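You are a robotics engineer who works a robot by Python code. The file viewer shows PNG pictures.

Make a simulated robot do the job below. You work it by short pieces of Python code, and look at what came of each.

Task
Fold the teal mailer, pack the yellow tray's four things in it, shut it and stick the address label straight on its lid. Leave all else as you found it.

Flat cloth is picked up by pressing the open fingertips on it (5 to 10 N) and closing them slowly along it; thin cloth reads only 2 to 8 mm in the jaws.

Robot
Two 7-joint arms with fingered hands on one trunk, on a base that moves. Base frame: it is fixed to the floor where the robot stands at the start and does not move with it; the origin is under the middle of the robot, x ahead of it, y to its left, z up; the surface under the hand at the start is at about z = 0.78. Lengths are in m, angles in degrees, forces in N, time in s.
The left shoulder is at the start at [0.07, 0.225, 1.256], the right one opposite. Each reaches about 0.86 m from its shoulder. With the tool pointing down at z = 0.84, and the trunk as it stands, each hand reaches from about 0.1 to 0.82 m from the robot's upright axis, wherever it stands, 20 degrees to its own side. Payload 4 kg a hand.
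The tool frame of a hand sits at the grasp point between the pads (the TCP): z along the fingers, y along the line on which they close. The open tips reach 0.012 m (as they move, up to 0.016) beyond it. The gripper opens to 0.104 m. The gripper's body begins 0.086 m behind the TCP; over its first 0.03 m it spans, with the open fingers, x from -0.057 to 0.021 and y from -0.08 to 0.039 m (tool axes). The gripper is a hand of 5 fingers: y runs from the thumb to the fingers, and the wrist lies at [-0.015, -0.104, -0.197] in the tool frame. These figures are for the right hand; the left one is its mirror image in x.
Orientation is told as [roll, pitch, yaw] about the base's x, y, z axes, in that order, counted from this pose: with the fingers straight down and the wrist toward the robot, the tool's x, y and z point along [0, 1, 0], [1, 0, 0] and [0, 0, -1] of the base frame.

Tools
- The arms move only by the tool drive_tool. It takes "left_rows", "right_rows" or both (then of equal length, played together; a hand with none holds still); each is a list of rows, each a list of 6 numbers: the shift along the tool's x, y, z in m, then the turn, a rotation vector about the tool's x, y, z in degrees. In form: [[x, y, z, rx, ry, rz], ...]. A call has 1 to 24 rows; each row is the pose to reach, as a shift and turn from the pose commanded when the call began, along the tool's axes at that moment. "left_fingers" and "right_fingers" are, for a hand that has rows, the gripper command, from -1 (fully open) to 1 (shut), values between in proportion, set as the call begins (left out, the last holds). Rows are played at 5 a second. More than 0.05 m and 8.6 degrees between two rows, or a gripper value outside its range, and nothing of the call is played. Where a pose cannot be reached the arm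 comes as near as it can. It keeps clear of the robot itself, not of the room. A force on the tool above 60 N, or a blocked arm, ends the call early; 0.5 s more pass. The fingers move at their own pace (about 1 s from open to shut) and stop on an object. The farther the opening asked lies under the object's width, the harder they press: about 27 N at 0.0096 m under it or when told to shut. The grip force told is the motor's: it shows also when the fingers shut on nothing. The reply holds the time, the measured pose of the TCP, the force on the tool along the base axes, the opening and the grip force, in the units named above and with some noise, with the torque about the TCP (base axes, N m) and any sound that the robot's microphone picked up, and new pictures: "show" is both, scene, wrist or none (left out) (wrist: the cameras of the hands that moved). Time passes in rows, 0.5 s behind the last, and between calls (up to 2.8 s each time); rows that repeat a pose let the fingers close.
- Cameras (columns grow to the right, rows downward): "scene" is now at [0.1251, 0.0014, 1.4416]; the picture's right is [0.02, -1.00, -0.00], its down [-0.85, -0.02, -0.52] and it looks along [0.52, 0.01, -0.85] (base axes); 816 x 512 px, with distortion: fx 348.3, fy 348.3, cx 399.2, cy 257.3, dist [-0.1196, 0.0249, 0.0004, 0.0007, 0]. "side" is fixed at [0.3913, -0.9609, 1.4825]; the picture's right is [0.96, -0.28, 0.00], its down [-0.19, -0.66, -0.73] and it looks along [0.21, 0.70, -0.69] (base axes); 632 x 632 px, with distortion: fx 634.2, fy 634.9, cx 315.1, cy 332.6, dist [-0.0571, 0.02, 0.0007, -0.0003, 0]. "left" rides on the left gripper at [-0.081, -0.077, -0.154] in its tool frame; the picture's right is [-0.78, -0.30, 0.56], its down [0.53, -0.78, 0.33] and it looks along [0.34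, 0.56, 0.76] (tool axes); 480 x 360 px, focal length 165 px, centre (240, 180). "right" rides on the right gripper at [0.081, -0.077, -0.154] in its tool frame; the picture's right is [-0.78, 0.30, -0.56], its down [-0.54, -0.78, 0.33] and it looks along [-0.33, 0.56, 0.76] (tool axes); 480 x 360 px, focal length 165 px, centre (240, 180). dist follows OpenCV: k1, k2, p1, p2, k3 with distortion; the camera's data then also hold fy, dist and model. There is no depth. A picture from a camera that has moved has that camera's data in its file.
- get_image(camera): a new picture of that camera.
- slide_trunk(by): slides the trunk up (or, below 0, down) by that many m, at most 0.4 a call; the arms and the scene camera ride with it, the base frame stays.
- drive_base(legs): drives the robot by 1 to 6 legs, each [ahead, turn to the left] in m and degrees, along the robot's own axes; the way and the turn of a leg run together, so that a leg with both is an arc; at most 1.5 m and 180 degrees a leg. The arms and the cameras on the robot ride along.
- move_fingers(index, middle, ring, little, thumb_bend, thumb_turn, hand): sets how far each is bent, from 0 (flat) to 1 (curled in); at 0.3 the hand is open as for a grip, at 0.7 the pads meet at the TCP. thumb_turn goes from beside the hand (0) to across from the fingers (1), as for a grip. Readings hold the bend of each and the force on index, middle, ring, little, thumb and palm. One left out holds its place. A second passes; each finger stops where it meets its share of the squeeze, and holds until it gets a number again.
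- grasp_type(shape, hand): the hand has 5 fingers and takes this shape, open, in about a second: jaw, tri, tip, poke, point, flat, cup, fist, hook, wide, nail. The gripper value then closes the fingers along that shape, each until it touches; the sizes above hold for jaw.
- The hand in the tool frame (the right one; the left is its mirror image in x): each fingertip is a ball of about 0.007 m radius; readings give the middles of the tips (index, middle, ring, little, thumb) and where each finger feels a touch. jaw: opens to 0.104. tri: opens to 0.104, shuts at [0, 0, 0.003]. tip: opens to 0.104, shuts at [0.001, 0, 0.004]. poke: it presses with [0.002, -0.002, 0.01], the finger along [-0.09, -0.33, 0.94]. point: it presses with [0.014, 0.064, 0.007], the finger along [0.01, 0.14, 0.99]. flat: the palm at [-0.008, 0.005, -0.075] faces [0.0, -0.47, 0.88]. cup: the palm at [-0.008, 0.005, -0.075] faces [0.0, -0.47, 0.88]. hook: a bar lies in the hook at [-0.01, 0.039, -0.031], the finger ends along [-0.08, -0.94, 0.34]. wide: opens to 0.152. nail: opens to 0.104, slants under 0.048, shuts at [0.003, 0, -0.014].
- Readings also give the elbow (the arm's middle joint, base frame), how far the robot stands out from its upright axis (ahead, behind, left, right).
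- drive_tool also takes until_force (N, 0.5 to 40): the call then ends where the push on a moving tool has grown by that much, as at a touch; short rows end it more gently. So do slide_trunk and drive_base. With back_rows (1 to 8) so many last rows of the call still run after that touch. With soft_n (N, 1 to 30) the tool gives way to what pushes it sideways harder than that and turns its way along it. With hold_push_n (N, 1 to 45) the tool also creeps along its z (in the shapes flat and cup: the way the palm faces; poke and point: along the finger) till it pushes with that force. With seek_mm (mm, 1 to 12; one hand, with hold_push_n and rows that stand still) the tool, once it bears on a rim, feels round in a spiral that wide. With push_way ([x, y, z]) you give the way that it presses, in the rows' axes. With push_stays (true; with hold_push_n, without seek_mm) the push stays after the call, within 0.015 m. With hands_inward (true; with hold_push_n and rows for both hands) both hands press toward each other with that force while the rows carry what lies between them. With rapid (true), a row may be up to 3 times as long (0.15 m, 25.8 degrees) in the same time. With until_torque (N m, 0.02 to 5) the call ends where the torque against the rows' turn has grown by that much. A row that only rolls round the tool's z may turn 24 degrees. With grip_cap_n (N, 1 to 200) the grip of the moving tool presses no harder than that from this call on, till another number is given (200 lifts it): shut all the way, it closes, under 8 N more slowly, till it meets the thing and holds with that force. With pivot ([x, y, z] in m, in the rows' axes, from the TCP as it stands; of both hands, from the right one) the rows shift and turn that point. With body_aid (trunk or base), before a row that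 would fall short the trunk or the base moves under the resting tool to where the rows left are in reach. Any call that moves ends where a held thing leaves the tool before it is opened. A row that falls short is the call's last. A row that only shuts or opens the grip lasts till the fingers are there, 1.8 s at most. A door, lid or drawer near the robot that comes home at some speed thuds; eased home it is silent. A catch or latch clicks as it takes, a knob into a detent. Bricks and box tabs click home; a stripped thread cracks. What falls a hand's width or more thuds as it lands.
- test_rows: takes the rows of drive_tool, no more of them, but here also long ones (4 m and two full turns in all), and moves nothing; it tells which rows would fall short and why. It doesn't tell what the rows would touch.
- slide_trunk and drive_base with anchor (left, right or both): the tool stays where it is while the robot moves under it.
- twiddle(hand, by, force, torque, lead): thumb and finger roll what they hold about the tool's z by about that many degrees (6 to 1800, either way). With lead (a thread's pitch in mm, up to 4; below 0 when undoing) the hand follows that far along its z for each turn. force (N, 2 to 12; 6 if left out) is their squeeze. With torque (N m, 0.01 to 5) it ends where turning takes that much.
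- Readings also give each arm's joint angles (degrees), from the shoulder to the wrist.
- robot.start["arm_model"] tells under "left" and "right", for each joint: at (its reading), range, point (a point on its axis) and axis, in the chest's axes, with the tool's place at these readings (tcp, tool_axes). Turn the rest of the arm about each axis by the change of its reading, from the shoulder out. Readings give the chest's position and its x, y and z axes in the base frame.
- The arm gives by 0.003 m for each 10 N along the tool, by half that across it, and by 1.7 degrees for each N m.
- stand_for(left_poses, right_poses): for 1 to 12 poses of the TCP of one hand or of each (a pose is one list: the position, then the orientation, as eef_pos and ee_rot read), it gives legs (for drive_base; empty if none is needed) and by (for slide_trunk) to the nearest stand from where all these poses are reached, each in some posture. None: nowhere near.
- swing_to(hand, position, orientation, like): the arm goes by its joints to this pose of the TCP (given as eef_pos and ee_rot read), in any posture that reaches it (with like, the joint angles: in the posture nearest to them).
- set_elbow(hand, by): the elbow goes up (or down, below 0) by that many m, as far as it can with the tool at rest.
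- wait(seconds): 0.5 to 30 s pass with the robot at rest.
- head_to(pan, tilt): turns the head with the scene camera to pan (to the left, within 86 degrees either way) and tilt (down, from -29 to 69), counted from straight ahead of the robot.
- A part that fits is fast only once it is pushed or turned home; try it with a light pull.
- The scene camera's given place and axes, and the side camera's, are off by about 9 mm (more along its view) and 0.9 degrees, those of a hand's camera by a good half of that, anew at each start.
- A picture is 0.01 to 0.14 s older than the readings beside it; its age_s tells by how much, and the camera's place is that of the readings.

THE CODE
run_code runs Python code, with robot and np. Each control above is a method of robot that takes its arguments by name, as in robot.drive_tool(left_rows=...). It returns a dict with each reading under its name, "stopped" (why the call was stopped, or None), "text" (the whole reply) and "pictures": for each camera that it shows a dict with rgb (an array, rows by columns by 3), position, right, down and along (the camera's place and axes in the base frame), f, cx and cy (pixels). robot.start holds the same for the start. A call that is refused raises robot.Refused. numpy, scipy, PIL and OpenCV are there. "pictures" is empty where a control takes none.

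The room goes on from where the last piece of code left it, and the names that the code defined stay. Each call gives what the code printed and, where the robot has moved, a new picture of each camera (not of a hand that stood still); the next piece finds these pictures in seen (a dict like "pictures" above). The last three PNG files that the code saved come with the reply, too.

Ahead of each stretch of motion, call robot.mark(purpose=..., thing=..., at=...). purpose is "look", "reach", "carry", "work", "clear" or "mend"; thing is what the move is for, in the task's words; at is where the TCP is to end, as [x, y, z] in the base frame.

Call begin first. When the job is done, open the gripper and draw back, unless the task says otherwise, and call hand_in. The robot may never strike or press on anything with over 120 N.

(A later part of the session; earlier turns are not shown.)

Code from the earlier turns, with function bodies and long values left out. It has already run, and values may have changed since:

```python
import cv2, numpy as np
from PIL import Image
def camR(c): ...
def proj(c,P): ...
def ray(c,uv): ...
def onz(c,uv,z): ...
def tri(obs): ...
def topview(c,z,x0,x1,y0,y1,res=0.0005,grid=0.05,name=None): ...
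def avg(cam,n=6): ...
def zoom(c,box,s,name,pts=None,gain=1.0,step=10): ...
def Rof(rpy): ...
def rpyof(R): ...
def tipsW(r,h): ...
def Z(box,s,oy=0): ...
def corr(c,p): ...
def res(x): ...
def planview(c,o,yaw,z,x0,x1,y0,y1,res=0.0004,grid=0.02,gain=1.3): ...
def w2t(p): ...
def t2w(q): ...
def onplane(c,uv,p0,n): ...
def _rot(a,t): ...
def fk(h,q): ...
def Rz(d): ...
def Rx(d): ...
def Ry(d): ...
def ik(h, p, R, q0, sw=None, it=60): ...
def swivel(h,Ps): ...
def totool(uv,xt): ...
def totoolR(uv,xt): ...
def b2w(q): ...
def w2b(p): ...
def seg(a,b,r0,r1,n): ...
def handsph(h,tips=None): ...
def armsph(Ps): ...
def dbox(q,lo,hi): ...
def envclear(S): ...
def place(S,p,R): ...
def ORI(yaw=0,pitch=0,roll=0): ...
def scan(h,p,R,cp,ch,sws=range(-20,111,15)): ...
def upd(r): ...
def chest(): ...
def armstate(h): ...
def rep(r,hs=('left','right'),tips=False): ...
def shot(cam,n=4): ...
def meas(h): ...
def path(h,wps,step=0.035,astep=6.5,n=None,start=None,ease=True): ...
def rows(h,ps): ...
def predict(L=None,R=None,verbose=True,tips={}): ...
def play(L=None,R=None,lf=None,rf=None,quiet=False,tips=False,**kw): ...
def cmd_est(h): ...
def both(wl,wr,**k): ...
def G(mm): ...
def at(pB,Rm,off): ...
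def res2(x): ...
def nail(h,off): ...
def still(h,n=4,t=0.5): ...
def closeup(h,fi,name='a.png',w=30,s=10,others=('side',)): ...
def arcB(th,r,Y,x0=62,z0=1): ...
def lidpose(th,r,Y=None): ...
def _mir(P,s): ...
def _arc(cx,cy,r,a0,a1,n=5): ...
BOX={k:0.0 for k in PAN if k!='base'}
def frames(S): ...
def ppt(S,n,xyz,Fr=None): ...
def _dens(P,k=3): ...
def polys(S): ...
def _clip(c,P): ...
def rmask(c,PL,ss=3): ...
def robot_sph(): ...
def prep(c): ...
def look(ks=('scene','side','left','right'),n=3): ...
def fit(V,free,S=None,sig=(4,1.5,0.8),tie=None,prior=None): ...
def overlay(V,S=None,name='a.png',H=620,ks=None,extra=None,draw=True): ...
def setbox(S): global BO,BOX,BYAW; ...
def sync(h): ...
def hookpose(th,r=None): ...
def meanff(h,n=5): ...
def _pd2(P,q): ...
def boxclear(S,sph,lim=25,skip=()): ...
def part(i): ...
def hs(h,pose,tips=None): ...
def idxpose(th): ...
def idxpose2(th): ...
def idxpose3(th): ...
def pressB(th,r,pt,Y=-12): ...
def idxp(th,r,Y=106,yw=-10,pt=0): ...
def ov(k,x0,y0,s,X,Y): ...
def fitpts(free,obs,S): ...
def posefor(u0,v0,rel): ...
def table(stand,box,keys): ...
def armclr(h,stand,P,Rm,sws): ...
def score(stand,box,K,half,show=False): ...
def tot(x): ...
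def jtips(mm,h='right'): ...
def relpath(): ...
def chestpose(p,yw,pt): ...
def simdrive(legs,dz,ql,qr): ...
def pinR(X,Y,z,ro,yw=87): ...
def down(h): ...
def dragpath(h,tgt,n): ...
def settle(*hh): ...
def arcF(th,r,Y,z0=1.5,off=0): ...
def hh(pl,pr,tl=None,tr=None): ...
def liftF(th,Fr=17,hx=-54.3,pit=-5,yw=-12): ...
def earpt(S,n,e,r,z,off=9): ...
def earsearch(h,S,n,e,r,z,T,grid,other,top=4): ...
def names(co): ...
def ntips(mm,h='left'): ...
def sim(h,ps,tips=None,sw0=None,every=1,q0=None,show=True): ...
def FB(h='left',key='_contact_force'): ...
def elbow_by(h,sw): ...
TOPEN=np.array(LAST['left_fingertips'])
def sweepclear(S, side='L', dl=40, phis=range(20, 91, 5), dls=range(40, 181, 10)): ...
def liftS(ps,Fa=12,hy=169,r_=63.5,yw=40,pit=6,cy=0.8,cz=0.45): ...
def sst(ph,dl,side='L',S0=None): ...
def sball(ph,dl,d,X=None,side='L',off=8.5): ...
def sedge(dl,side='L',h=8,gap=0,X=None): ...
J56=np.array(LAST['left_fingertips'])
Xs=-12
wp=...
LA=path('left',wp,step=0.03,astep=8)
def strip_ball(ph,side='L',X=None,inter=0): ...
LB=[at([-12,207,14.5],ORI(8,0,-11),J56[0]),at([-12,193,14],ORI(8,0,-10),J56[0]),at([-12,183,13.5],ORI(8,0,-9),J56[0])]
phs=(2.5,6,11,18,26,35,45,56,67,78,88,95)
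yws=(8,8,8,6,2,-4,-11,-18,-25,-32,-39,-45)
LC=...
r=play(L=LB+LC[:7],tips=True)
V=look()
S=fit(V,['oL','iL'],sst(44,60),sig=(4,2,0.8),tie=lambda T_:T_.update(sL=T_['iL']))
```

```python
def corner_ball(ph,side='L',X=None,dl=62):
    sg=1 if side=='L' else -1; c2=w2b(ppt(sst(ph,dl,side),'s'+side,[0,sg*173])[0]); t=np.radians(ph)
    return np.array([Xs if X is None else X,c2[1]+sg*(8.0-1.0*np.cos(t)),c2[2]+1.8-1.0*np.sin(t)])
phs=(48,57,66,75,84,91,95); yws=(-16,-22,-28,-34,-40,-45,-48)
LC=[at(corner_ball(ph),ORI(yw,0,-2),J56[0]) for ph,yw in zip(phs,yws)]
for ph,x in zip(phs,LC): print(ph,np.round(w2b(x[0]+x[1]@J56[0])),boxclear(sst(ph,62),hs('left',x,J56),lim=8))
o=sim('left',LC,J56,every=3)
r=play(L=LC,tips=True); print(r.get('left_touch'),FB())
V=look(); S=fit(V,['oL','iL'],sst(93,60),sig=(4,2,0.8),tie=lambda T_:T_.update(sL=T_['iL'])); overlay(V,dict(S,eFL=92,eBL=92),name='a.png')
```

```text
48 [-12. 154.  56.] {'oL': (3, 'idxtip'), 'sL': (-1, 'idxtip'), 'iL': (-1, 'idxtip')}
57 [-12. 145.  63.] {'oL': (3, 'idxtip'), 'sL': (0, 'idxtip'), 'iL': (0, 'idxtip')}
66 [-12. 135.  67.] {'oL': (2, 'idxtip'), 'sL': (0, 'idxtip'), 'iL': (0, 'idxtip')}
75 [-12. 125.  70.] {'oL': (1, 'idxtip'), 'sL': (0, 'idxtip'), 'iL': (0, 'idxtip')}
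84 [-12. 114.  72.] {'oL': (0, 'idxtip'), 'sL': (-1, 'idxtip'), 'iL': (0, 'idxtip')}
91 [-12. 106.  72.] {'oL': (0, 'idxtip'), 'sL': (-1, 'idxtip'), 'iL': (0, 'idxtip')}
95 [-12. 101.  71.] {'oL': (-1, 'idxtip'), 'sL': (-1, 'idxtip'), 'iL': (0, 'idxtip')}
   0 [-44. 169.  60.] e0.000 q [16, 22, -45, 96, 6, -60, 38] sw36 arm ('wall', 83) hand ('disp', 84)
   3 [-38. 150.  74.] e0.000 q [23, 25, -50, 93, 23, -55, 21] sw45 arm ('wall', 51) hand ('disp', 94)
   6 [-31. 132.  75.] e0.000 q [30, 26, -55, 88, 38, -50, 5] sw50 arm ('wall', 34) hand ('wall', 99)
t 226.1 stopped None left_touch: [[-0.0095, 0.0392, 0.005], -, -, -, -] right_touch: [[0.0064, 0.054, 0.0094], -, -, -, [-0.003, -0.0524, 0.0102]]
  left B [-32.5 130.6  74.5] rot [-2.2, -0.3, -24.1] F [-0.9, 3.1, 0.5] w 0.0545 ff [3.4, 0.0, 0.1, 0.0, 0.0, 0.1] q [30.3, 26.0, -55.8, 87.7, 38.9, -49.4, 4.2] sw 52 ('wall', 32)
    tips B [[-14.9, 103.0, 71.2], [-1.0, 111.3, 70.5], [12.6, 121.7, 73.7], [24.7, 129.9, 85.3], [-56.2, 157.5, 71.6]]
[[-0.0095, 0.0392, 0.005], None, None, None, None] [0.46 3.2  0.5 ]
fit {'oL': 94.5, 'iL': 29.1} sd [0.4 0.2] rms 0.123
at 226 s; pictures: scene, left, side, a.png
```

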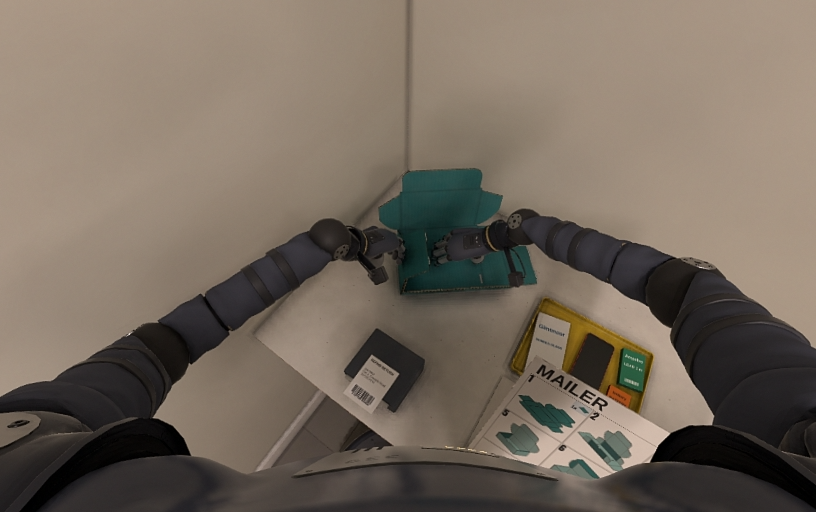

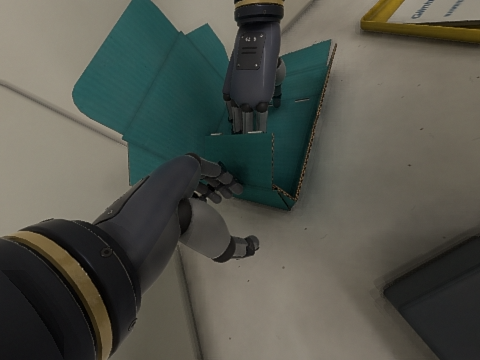

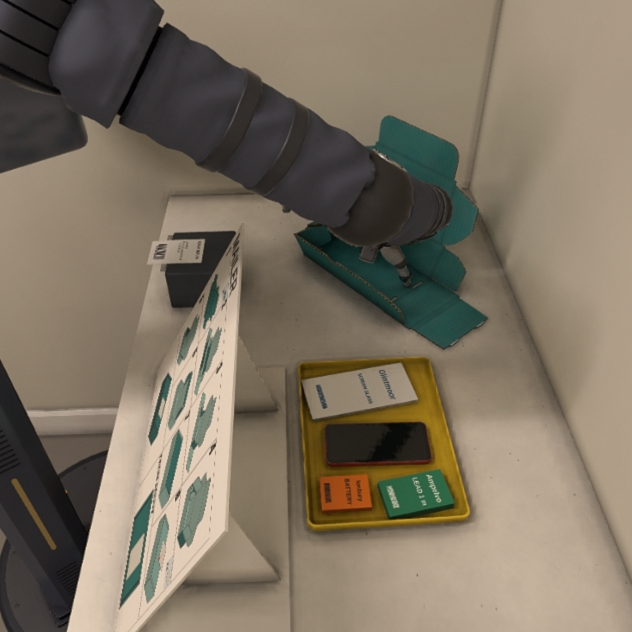

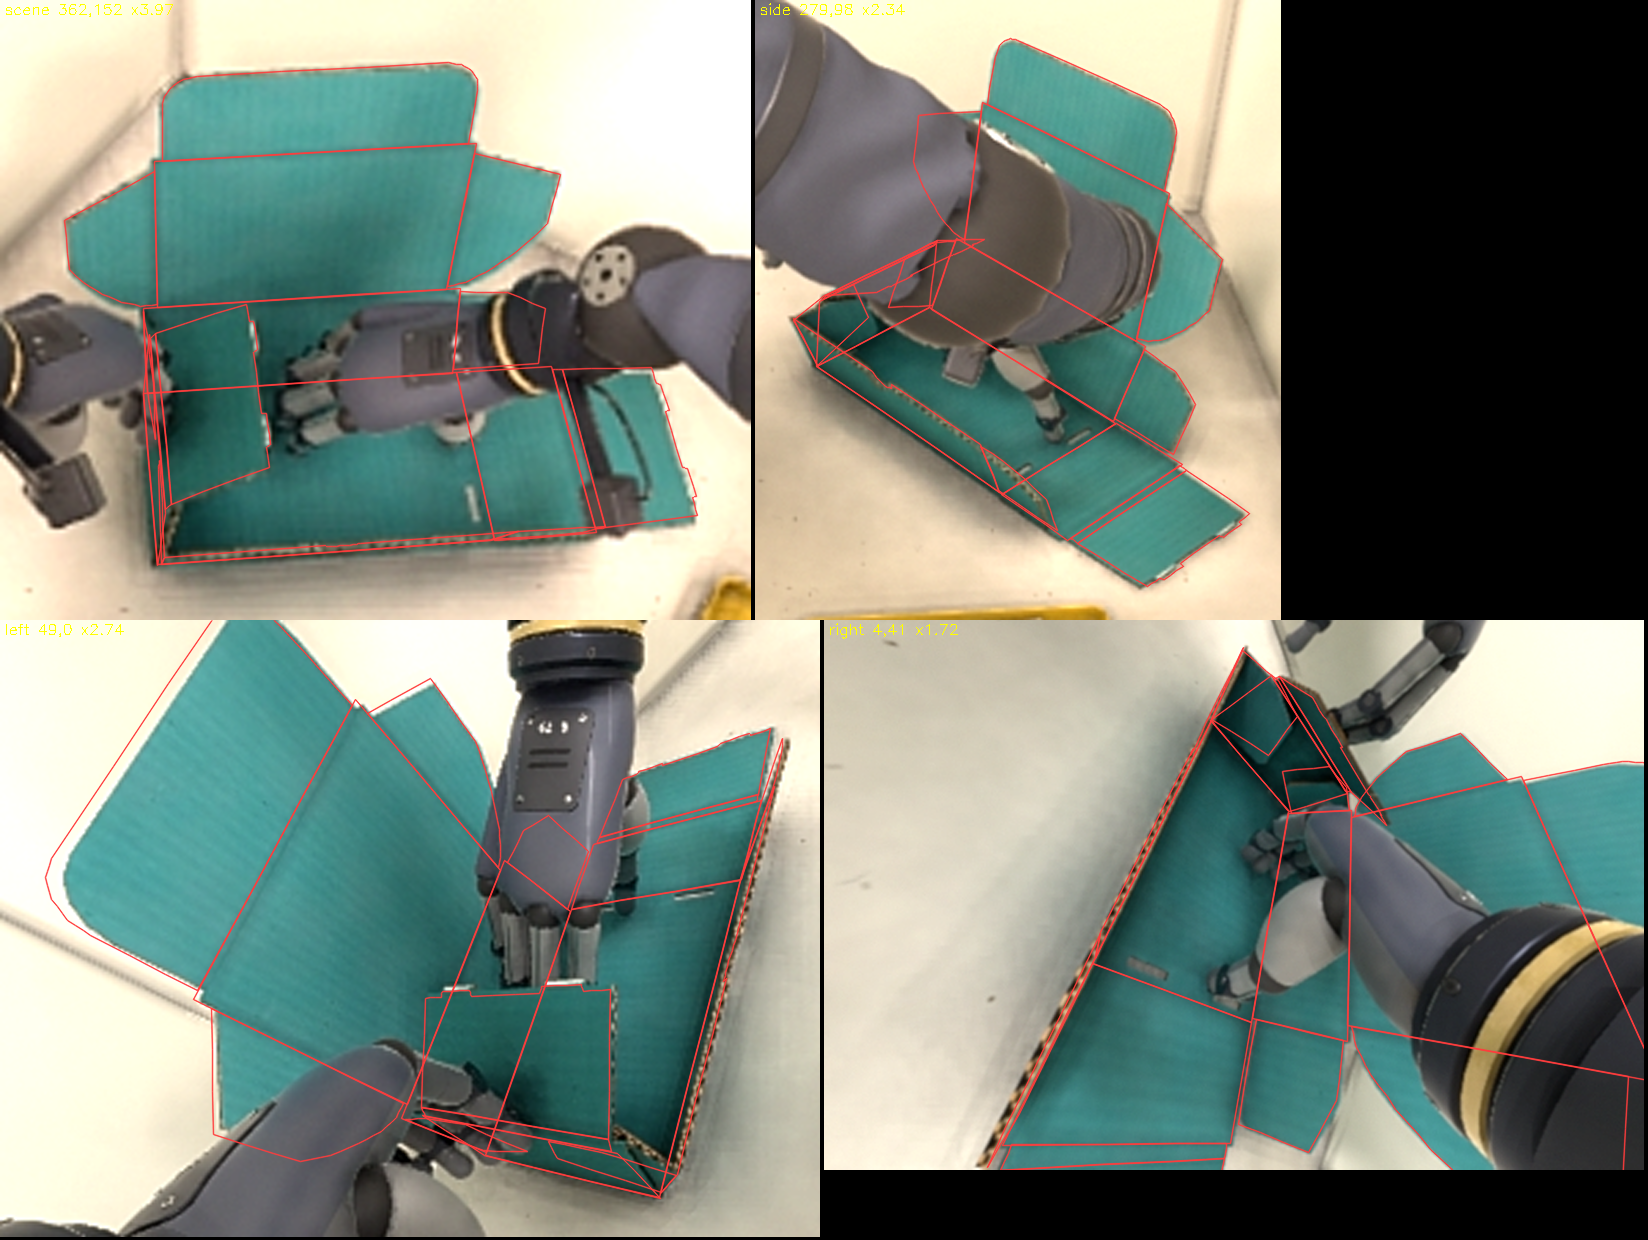

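```python
setbox(dict(S,eFL=95,eBL=93)); Xs=-18
st=[(88,58,8,-53),(87,58,20,-59),(87,59,33,-65),(87,64,42,-71),(88,76,43,-77),(88,90,42,-82),(88,100,41,-84)]
LD=[at(sball(ph,dl,d,off=9.5),ORI(yw,0,0),J56[0]) for ph,dl,d,yw in st]
for s_,x in zip(st,LD): print(s_,np.round(w2b(x[0]+x[1]@J56[0])),np.round(w2b(x[0]+x[1]@J56[4])),boxclear(sst(*s_[:2]),hs('left',x,J56),lim=10),hh(x,meas('right'),J56))
o=sim('left',LD,J56,every=2)
r=play(L=LD,tips=True); print(r.get('left_touch'),FB())
V=look(); S=fit(V,['oL','iL'],sst(86,100),sig=(4,2,0.8),tie=lambda T_:T_.update(sL=T_['iL'])); overlay(V,S,name='a.png')
```

```text
(88, 58, 8, -53) [-18. 100.  84.] [-56. 161.  85.] {'sL': (4, 'idxtip'), 'iL': (1, 'idxtip')} (79, 'idxtip', 'mid')
(87, 58, 20, -59) [-18.  92.  91.] [-49. 156.  91.] {'iL': (2, 'idxtip')} (75, 'idxtip', 'mid')
(87, 59, 33, -65) [-18.  81.  98.] [-43. 148.  98.] {'iL': (1, 'idxtip')} (67, 'idxtip', 'mid')
(87, 64, 42, -71) [-18.  71. 100.] [-35. 140. 101.] {'iL': (1, 'idxtip')} (59, 'idxtip', 'mid')
(88, 76, 43, -77) [-18.  62.  92.] [-28. 133.  93.] {'iL': (2, 'idxtip')} (49, 'midtip', 'mid')
(88, 90, 42, -82) [-18.  59.  81.] [-22. 130.  82.] {'iL': (1, 'midtip')} (39, 'mid', 'mid')
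(88, 100, 41, -84) [-18.  58.  74.] [-19. 130.  74.] {'iL': (1, 'midtip')} (35, 'mid', 'mid')
   0 [-35. 132.  87.] e0.000 q [32, 27, -57, 90, 41, -51, 1] sw53 arm ('wall', 24) hand ('wall', 98)
   2 [-28. 115. 101.] e0.000 q [38, 26, -60, 85, 54, -51, -15] sw56 arm ('wall', 15) hand ('wall', 88)
   4 [-20.  98.  95.] e0.000 q [42, 22, -63, 76, 67, -52, -34] sw57 arm ('wall', 21) hand ('wall', 80)
   6 [-16.  94.  77.] e0.000 q [43, 19, -63, 68, 74, -53, -47] sw57 arm ('wall', 32) hand ('wall', 72)
t 228.7 stopped None left_touch: [-, [0.0139, 0.0339, 0.0119], -, -, -] right_touch: [[0.0064, 0.0541, 0.0107], -, -, -, [-0.0028, -0.053, 0.01]]
  left B [-18.5  94.6  79.1] rot [-0.1, -0.7, -60.2] F [-0.1, 0.1, 0.6] w 0.0558 ff [0.0, 1.0, 0.0, 0.1, 0.1, 0.1] q [42.8, 19.0, -62.0, 68.7, 73.9, -53.4, -48.7] sw 57 ('wall', 32)
    tips B [[-20.7, 59.0, 75.3], [-4.3, 60.5, 75.7], [12.7, 60.9, 79.6], [26.8, 60.5, 91.7], [-21.7, 130.3, 76.0]]
[None, [0.0139, 0.0339, 0.0119], None, None, None] [-0.05  0.13  0.6 ]
fit {'oL': 77.1, 'iL': 49.4} sd [1.7 1.5] rms 0.122
at 229 s; pictures: scene, left, side, a.png
```

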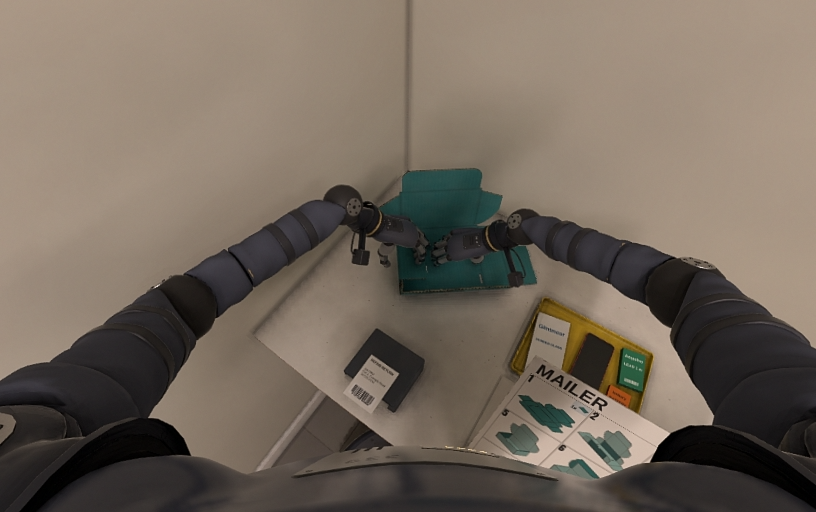

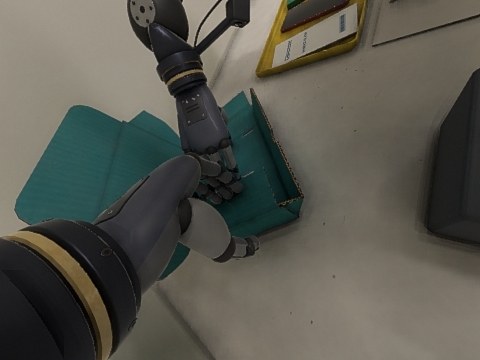

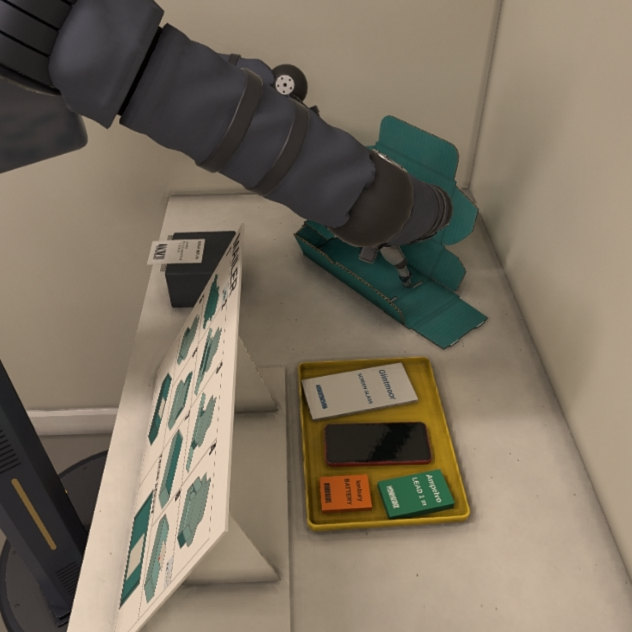

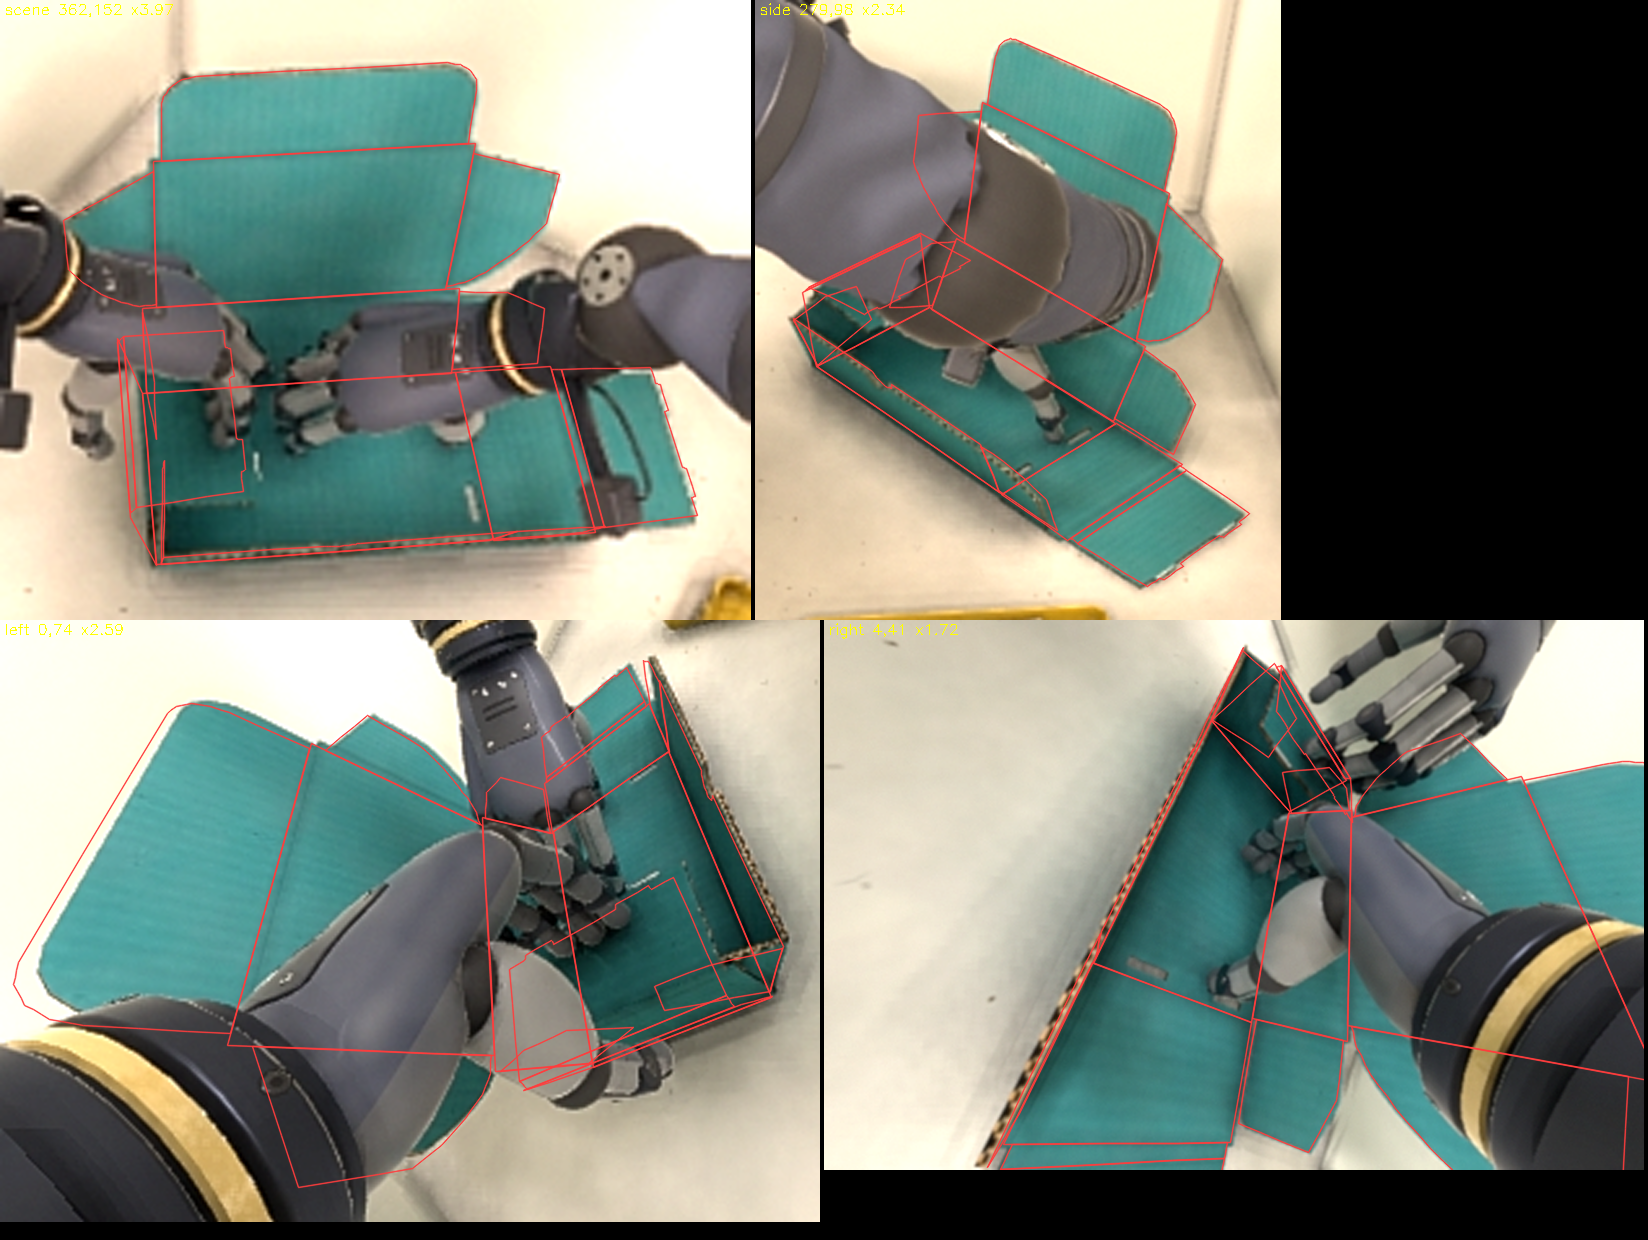

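```python
def zov(c,S,box,s,names=None,gain=None):
    x0,y0,x1,y1=box; crop=c['rgb'][y0:y1,x0:x1].astype(np.float32); g=gain or min(3.5,130/max(np.median(crop[...,1]),25))
    im=np.ascontiguousarray(cv2.resize(np.clip(crop*g,0,255).astype(np.uint8),None,fx=s,fy=s,interpolation=cv2.INTER_CUBIC))
    if S is not None:
        for n,P in polys(S).items():
            if names and n not in names: continue
            P=_clip(c,P)
            if len(P)>2: cv2.polylines(im,[np.round(np.clip((proj(c,P)-[x0,y0]+0.5)*s,-2e4,2e4)).astype(np.int32)],True,(255,60,60),1,cv2.LINE_AA)
    return im
def grid_save(ims,name='a.png',ncol=2):
    H=max(i.shape[0] for i in ims); W=max(i.shape[1] for i in ims); ims=[np.pad(i,((0,H-i.shape[0]+3),(0,W-i.shape[1]+3),(0,0))) for i in ims]
    while len(ims)%ncol: ims.append(ims[0]*0)
    Image.fromarray(np.vstack([np.hstack(ims[i:i+ncol]) for i in range(0,len(ims),ncol)])).save(name)
St=sst(84,103); nm=('oL','sL','iL')
grid_save([zov(V['scene'],None,(375,235,445,300),8),zov(V['scene'],St,(375,235,445,300),8,nm),zov(V['left'],None,(215,150,320,250),5.3),zov(V['left'],St,(215,150,320,250),5.3,nm)])
```

```text
at 229 s; pictures: a.png
```

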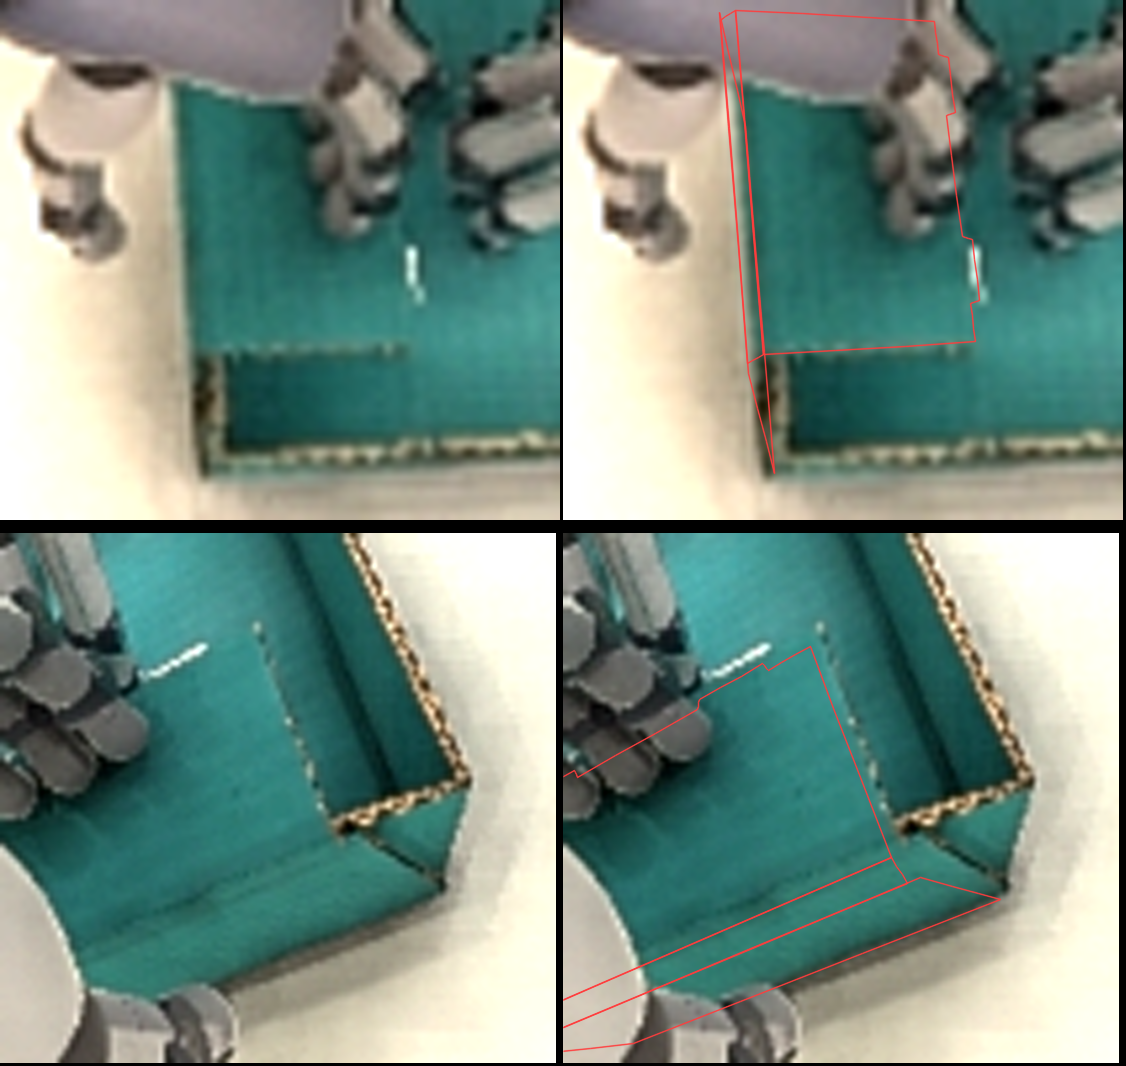

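```python
J44=jtips(44,'left')
L=[at([-19,y,z],ORI(yw,0,0),J44[0]) for y,z,yw in ((62,71,-85),(61,64,-86),(61,56,-87),(61.5,49,-88),(62,44,-88))]
print(boxclear(sst(90,140),hs('left',L[-1],J44),lim=12),hh(L[-1],meas('right'),J44)); o=sim('left',L,J44,every=4)
r=play(L=L,lf=G(44),tips=True); print(r.get('left_touch'),FB())
V=look(); St=sst(86,142)
grid_save([zov(V['scene'],None,(375,225,445,300),7),zov(V['scene'],St,(375,225,445,300),7,nm),zov(V['right'],None,(190,30,340,190),3.4),zov(V['right'],St,(190,30,340,190),3.4,nm)])
```

```text
{'oL': (10, 'thtip'), 'sL': (11, 'thumb'), 'iL': (2, 'midtip')} (22, 'mid', 'mid')
   0 [-16.  92.  75.] e0.000 q [43, 18, -62, 67, 74, -53, -49] sw56 arm ('wall', 36) hand ('wall', 73)
   4 [-14.  92.  48.] e0.000 q [43, 15, -62, 59, 77, -53, -59] sw55 arm ('wall', 50) hand ('wall', 69)
t 230.3 stopped None left_touch: [[-0.0105, 0.0303, 0.0106], [0.0107, 0.0249, 0.01], -, -, -] right_touch: [[0.0047, 0.0547, 0.0099], -, -, -, [-0.004, -0.0527, 0.0104]]
  left B [-15.1  84.3  69.3] rot [0.3, -3.2, -64.5] F [-0.9, -1.6, 33.9] w 0.0457 ff [11.6, 21.1, 0.0, 0.0, 0.0, 0.1] q [42.8, 15.7, -60.5, 61.6, 79.3, -53.6, -60.0] sw 55 ('wall', 48)
    tips B [[-21.0, 55.8, 68.1], [-3.8, 58.3, 69.1], [13.3, 54.9, 70.2], [27.9, 53.9, 82.9], [-16.3, 113.9, 64.3]]
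[[-0.0105, 0.0303, 0.0106], [0.0107, 0.0249, 0.01], None, None, None] [-1.48 -1.09 33.9 ]
at 230 s; pictures: scene, left, side, a.png
```

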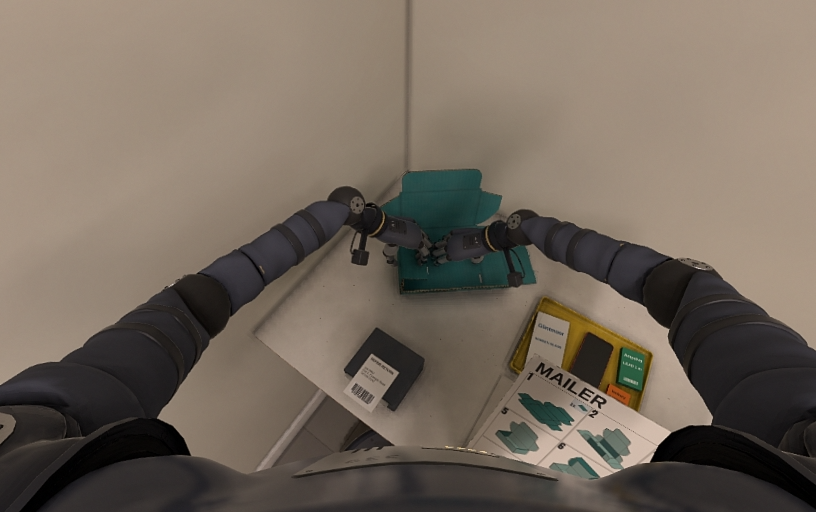

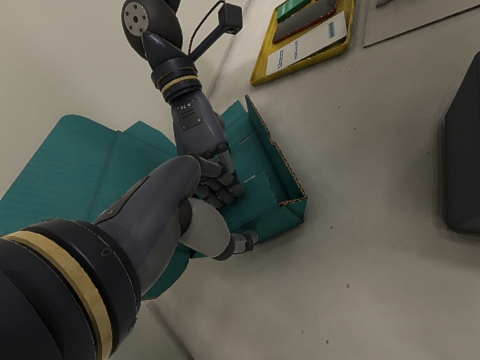

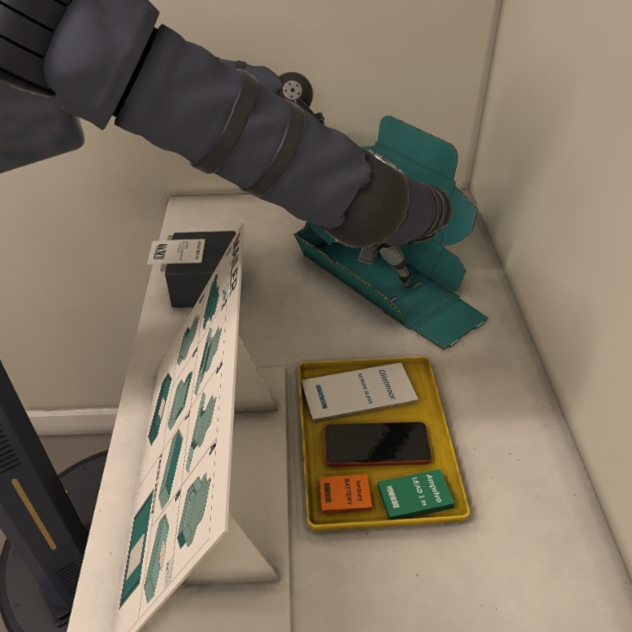

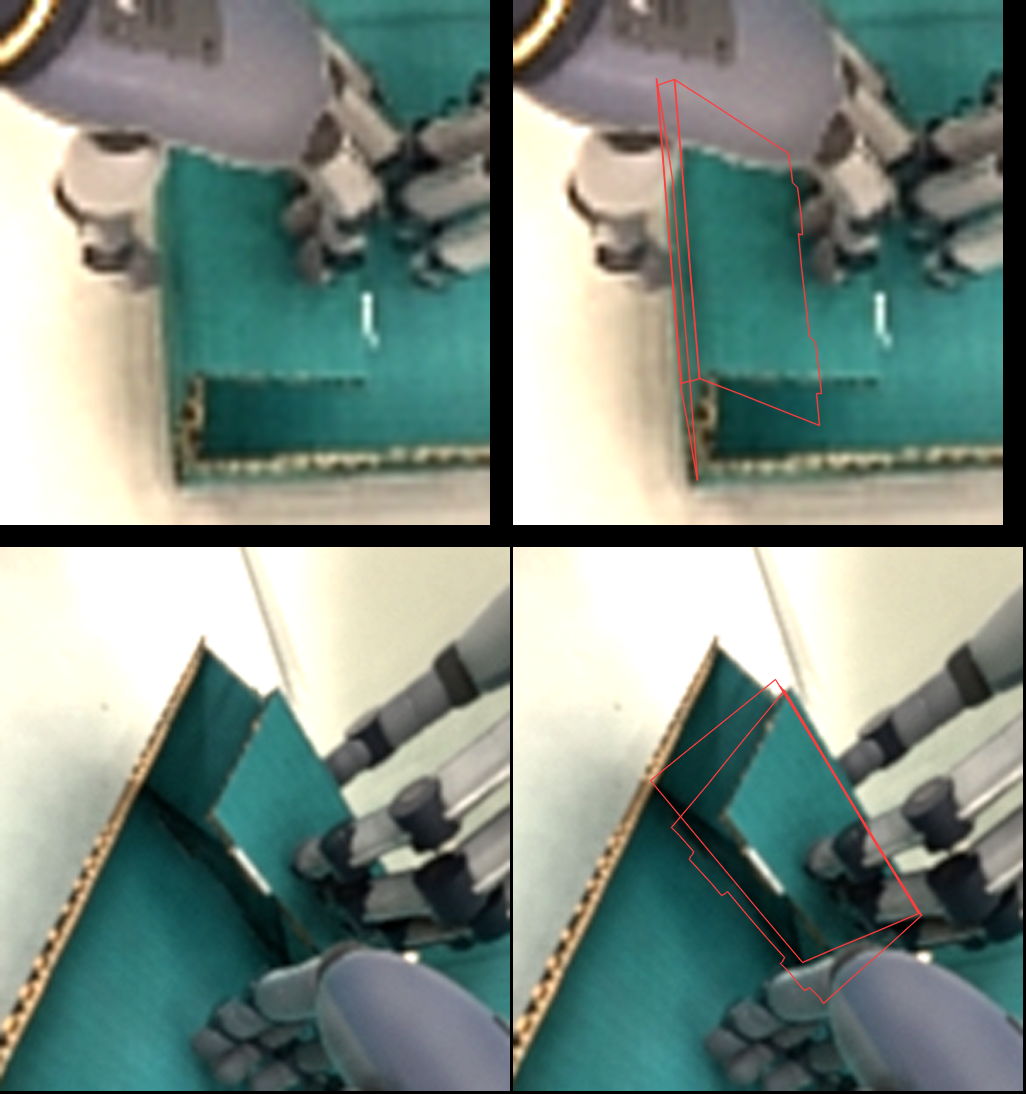

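```python
p,Rm=meas('left'); b0=w2b(p)
L=[(b2w([-16,90,68]),ORI(-87,0,0)),(b2w([-17,93,84]),ORI(-86,0,0)),(b2w([-18,100,102]),ORI(-84,1,0)),(b2w([-20,104,122]),ORI(-82,3,0)),(b2w([-22,100,138]),ORI(-80,5,0))]
o=sim('left',L,J56,every=2)
robot.mark(purpose='mend',thing='teal mailer left side',at=list(map(float,L[-1][0])))
if min(x[3]['wall'] for x in o)>10: r=play(L=L,lf=G(58),tips=True)
V=look(); S=fit(V,['x','y','yaw','oL','iL'],sst(55,60),sig=(5,3,1.5,0.8),tie=lambda T_:T_.update(sL=T_['iL'])); overlay(V,S,name='a.png')
```

```text
0 [-16.  90.  68.] e0.000 q [44, 16, -62, 63, 76, -54, -54] sw55 arm ('wall', 45) hand ('wall', 72)
   2 [-18. 100. 102.] e0.000 q [45, 20, -62, 72, 72, -56, -44] sw57 arm ('wall', 25) hand ('wall', 71)
   4 [-22. 100. 138.] e0.000 q [48, 22, -64, 79, 67, -61, -30] sw58 arm ('wall', 14) hand ('wall', 88)
t 231.8 stopped None right_touch: [[0.0064, 0.054, 0.0104], -, -, -, [-0.0037, -0.0532, 0.0102]]
  left B [-25.  101.  138.4] rot [0.1, 4.5, -56.5] F [0.8, -0.8, -1.4] w 0.0586 ff [0.0, 0.0, 0.0, 0.0, 0.1, 0.0] q [47.5, 22.8, -64.0, 80.8, 67.2, -60.6, -30.8] sw 59 ('wall', 10)
    tips B [[-25.4, 65.3, 131.9], [-8.2, 67.8, 131.2], [8.5, 68.8, 134.3], [22.7, 68.2, 147.6], [-30.6, 138.0, 137.9]]
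fit {'x': 738.1, 'y': -103.3, 'yaw': 24.4, 'oL': 46.3, 'iL': 29.3} sd [0.2 0.2 0.1 0.5 0.4] rms 0.100
at 232 s; pictures: scene, left, side, a.png
```

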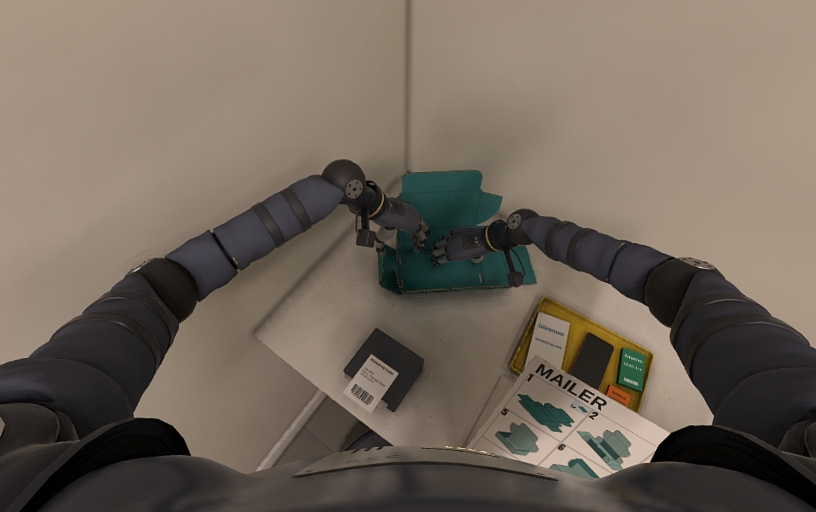

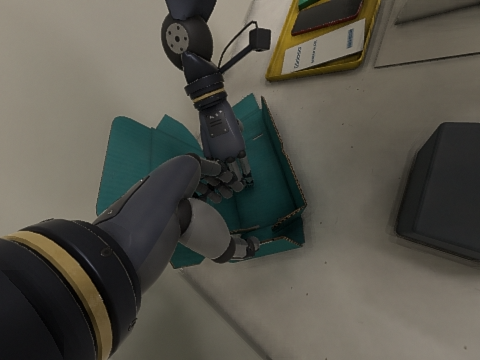

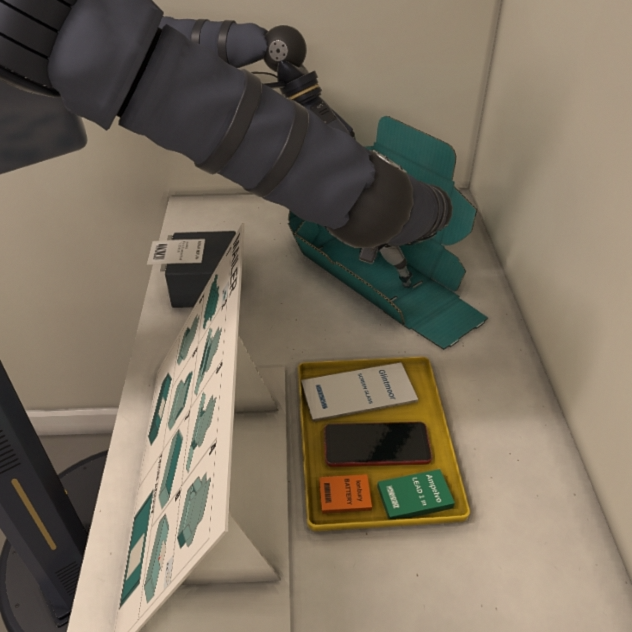

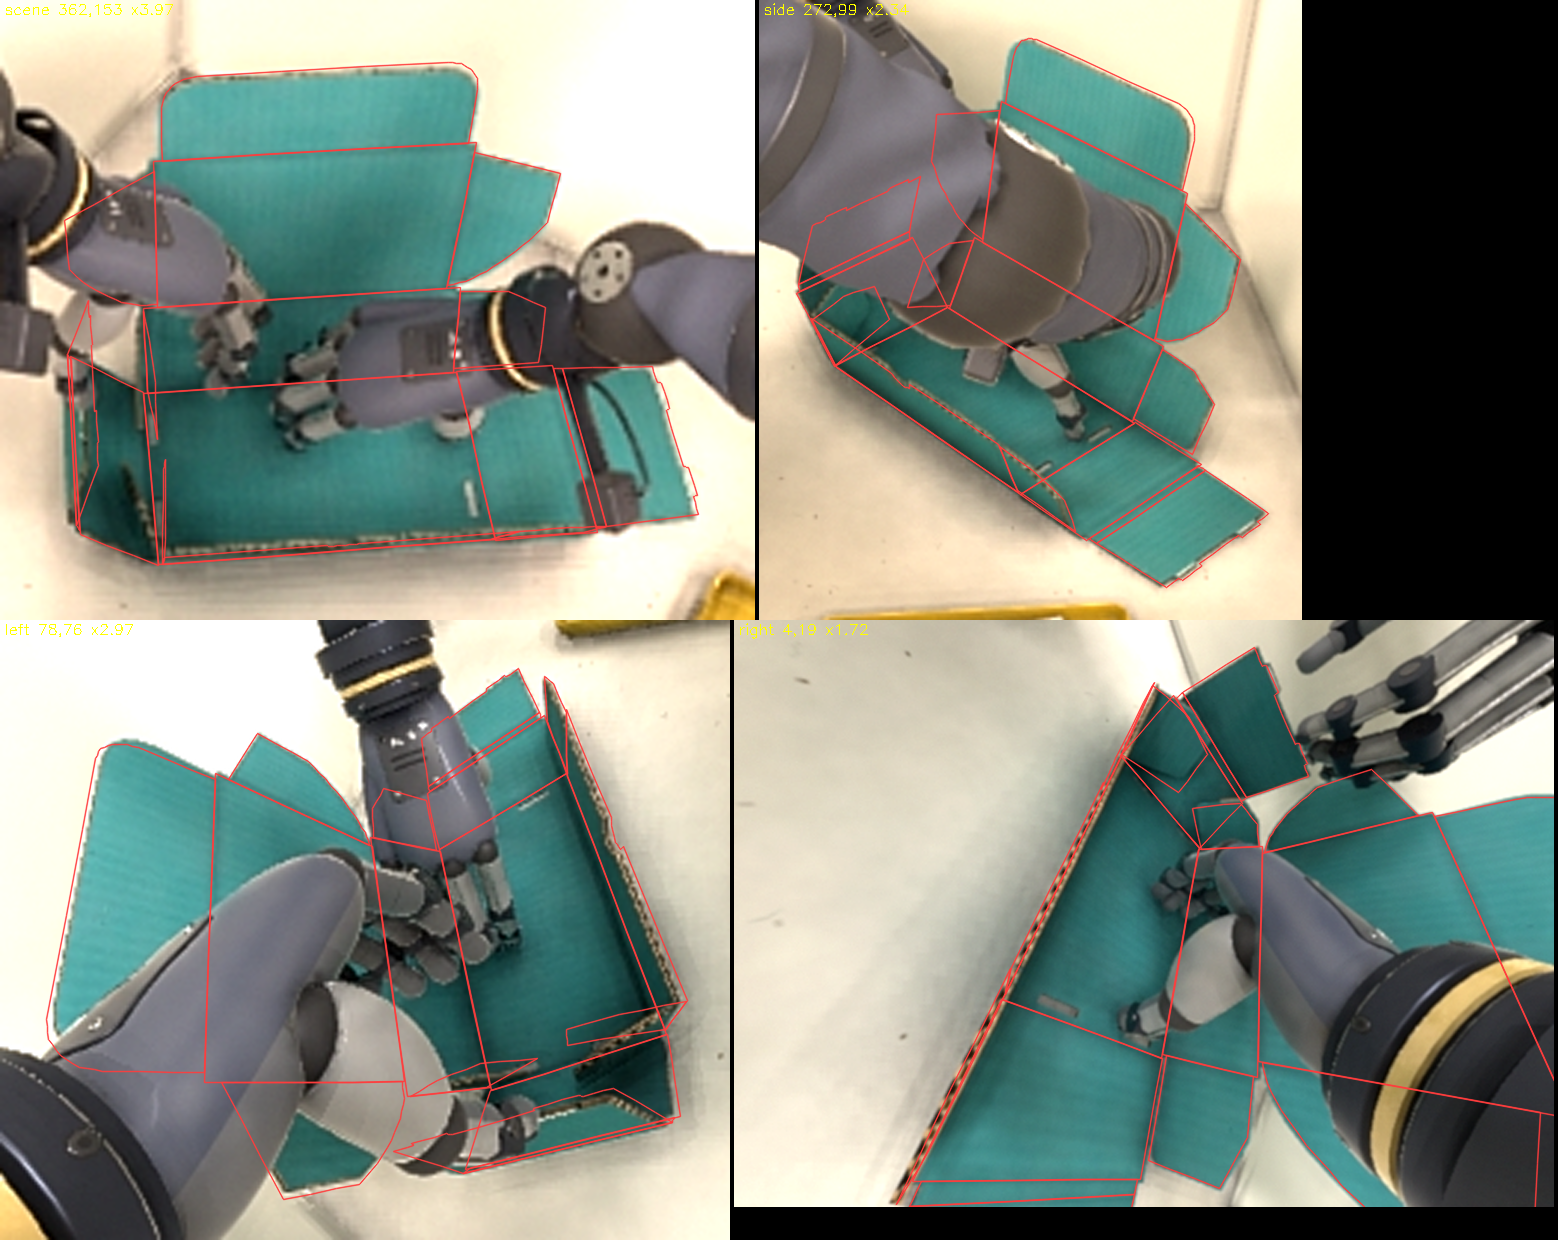

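```python
S=fit(V,['x','y','yaw','B','lid','oL','iL'],dict(S,eFL=72,eBL=86,F=68),sig=(2,1,0.8),tie=lambda T_:T_.update(sL=T_['iL'])); setbox(S)
sync('left'); J58=jtips(58,'left'); J3=jtips(2,'left'); Yp=44
wp=[(b2w([-55,70,135]),ORI(-42,2,0)),(b2w([-76,48,100]),ORI(-6,0,0)),(b2w([-76,Yp,42]),ORI(0,0,0))]
LA=path('left',wp,step=0.03,astep=8)
for x in LA: print(np.round(w2b(x[0])),boxclear(BOX,hs('left',x,J58),lim=12),hh(x,meas('right'),J58))
o=sim('left',LA,J58,every=3)
LP=(b2w([-62.5,Yp,40]),ORI(0,0,0)); print(hh(LP,meas('right'),J3),boxclear(dict(BOX,F=90,eFL=85),hs('left',LP,J3),lim=12))
TRO=TOPEN*[-1,1,1]
for e in (0,60,100,135):
    print(e,[(yw,hh(LP,at(earpt(dict(BOX,F=90),'eFR',e,42,32),ORI(yw,0,0),TRO[0]),J3,TRO)) for yw in (30,45,60,75)])
```

```text
fit {'x': 741.0, 'y': -102.3, 'yaw': 24.0, 'B': 66.5, 'lid': 21.1, 'oL': 44.6, 'iL': 27.0} sd [0.1 0.2 0.1 0.1 0.1 0.4 0.5] rms 0.080
[-30.  97. 138.] {} (63, 'idxtip', 'palm')
[-34.  92. 138.] {} (60, 'idxtip', 'palm')
[-39.  87. 138.] {} (56, 'idxtip', 'palm')
[-44.  82. 137.] {} (52, 'idxtip', 'palm')
[-49.  76. 136.] {} (49, 'idxtip', 'palm')
[-54.  71. 135.] {} (47, 'idxtip', 'palm')
[-60.  65. 133.] {} (44, 'idxtip', 'palm')
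[-65.  60. 128.] {} (41, 'idxtip', 'palm')
[-70.  55. 120.] {} (37, 'idxtip', 'idx')
[-74.  51. 112.] {} (33, 'idxtip', 'idx')
[-76.  48. 102.] {} (31, 'idxtip', 'idx')
[-76.  47.  87.] {} (28, 'idx', 'idx')
[-77.  45.  66.] {} (22, 'idx', 'idx')
[-76.  44.  42.] {} (17, 'idx', 'idx')
   0 [-30.  97. 138.] e0.000 q [46, 23, -64, 84, 62, -59, -23] sw58 arm ('wall', 11) hand ('wall', 98)
   3 [-44.  82. 137.] e0.000 q [42, 23, -64, 92, 44, -59, 5] sw55 arm ('wall', 22) hand ('disp', 124)
   6 [-60.  65. 133.] e0.000 q [35, 18, -62, 97, 21, -68, 33] sw46 arm ('wall', 56) hand ('disp', 115)
   9 [-74.  51. 112.] e0.000 q [28, 10, -61, 95, 0, -78, 55] sw35 arm ('wall', 108) hand ('disp', 108)
   12 [-77.  45.  66.] e0.000 q [25, 5, -62, 85, -9, -77, 66] sw30 arm ('wall', 142) hand ('disp', 107)
   13 [-76.  44.  42.] e0.000 q [24, 4, -62, 80, -12, -74, 69] sw29 arm ('disp', 125) hand ('disp', 102)
(19, 'idx', 'idx') {'F': (-1, 'idxtip'), 'eFL': (5, 'lit')}
0 [(30, (87, 'cam', 'cam')), (45, (117, 'cam', 'idx')), (60, (123, 'cam', 'idx')), (75, (129, 'cam', 'idx'))]
60 [(30, (53, 'cam', 'cam')), (45, (90, 'cam', 'cam')), (60, (125, 'cam', 'cam')), (75, (138, 'cam', 'idx'))]
100 [(30, (24, 'cam', 'cam')), (45, (61, 'cam', 'cam')), (60, (96, 'cam', 'cam')), (75, (120, 'idx', 'idx'))]
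135 [(30, (8, 'cam', 'cam')), (45, (40, 'cam', 'cam')), (60, (73, 'cam', 'cam')), (75, (95, 'idx', 'idx'))]
at 232 s; pictures: none, as the robot has not moved
```

```python
robot.mark(purpose='reach',thing='teal mailer front wall',at=list(map(float,LA[-1][0])))
r=play(L=LA,tips=True); assert not r['stopped'] and max(r['left_finger forces'])<2
robot.mark(purpose='work',thing='teal mailer front wall',at=list(map(float,LP[0])))
L=[(b2w([x,Yp,z]),ORI(0,0,0)) for x,z in ((-75,41.5),(-72,41.5),(-68,41.8),(-64.5,42),(-62.5,42),(-62,42))]
r=play(L=L,lf=1,grip_cap_n=20,tips=True); print(r.get('left_touch'),FB(),FB('right'))
V=look(); overlay(V,dict(BOX,F=90,eFL=85),name='a.png')
```

```text
t 235.5 stopped None right_touch: [[0.0055, 0.0541, 0.0105], -, -, -, [-0.0044, -0.0529, 0.0103]]
  left B [-73.6  43.4  41.8] rot [-0.2, 0.3, 24.1] F [0.2, -0.2, 0.1] w 0.0588 ff [0.1, 0.0, 0.0, 0.0, 0.0, 0.1] q [23.8, 3.4, -61.9, 80.0, -11.3, -73.9, 69.2] sw 29 ('disp', 126)
    tips B [[-38.0, 37.3, 37.9], [-37.7, 54.7, 37.2], [-36.2, 71.3, 40.3], [-34.3, 85.3, 53.6], [-110.8, 43.6, 38.6]]
t 237.2 stopped None right_touch: [[0.0056, 0.0545, 0.0099], -, -, -, [-0.004, -0.0527, 0.0104]]
  left B [-62.2  43.4  43.3] rot [-0.2, 0.3, 24.1] F [-0.4, 0.3, 0.6] w 0.0169 ff [0.0, 0.0, 0.1, 0.0, 0.0, 0.0] q [25.0, 2.9, -61.1, 78.2, -10.5, -72.9, 68.4] sw 30 ('disp', 129)
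    tips B [[-53.3, 37.2, 39.2], [-48.7, 54.0, 38.3], [-51.1, 71.6, 42.7], [-47.2, 84.9, 54.9], [-84.6, 43.6, 40.5]]
None [-0.24  0.44  0.6 ] [ 1.71 -0.1  27.7 ]
at 238 s; pictures: scene, left, side, a.png
```

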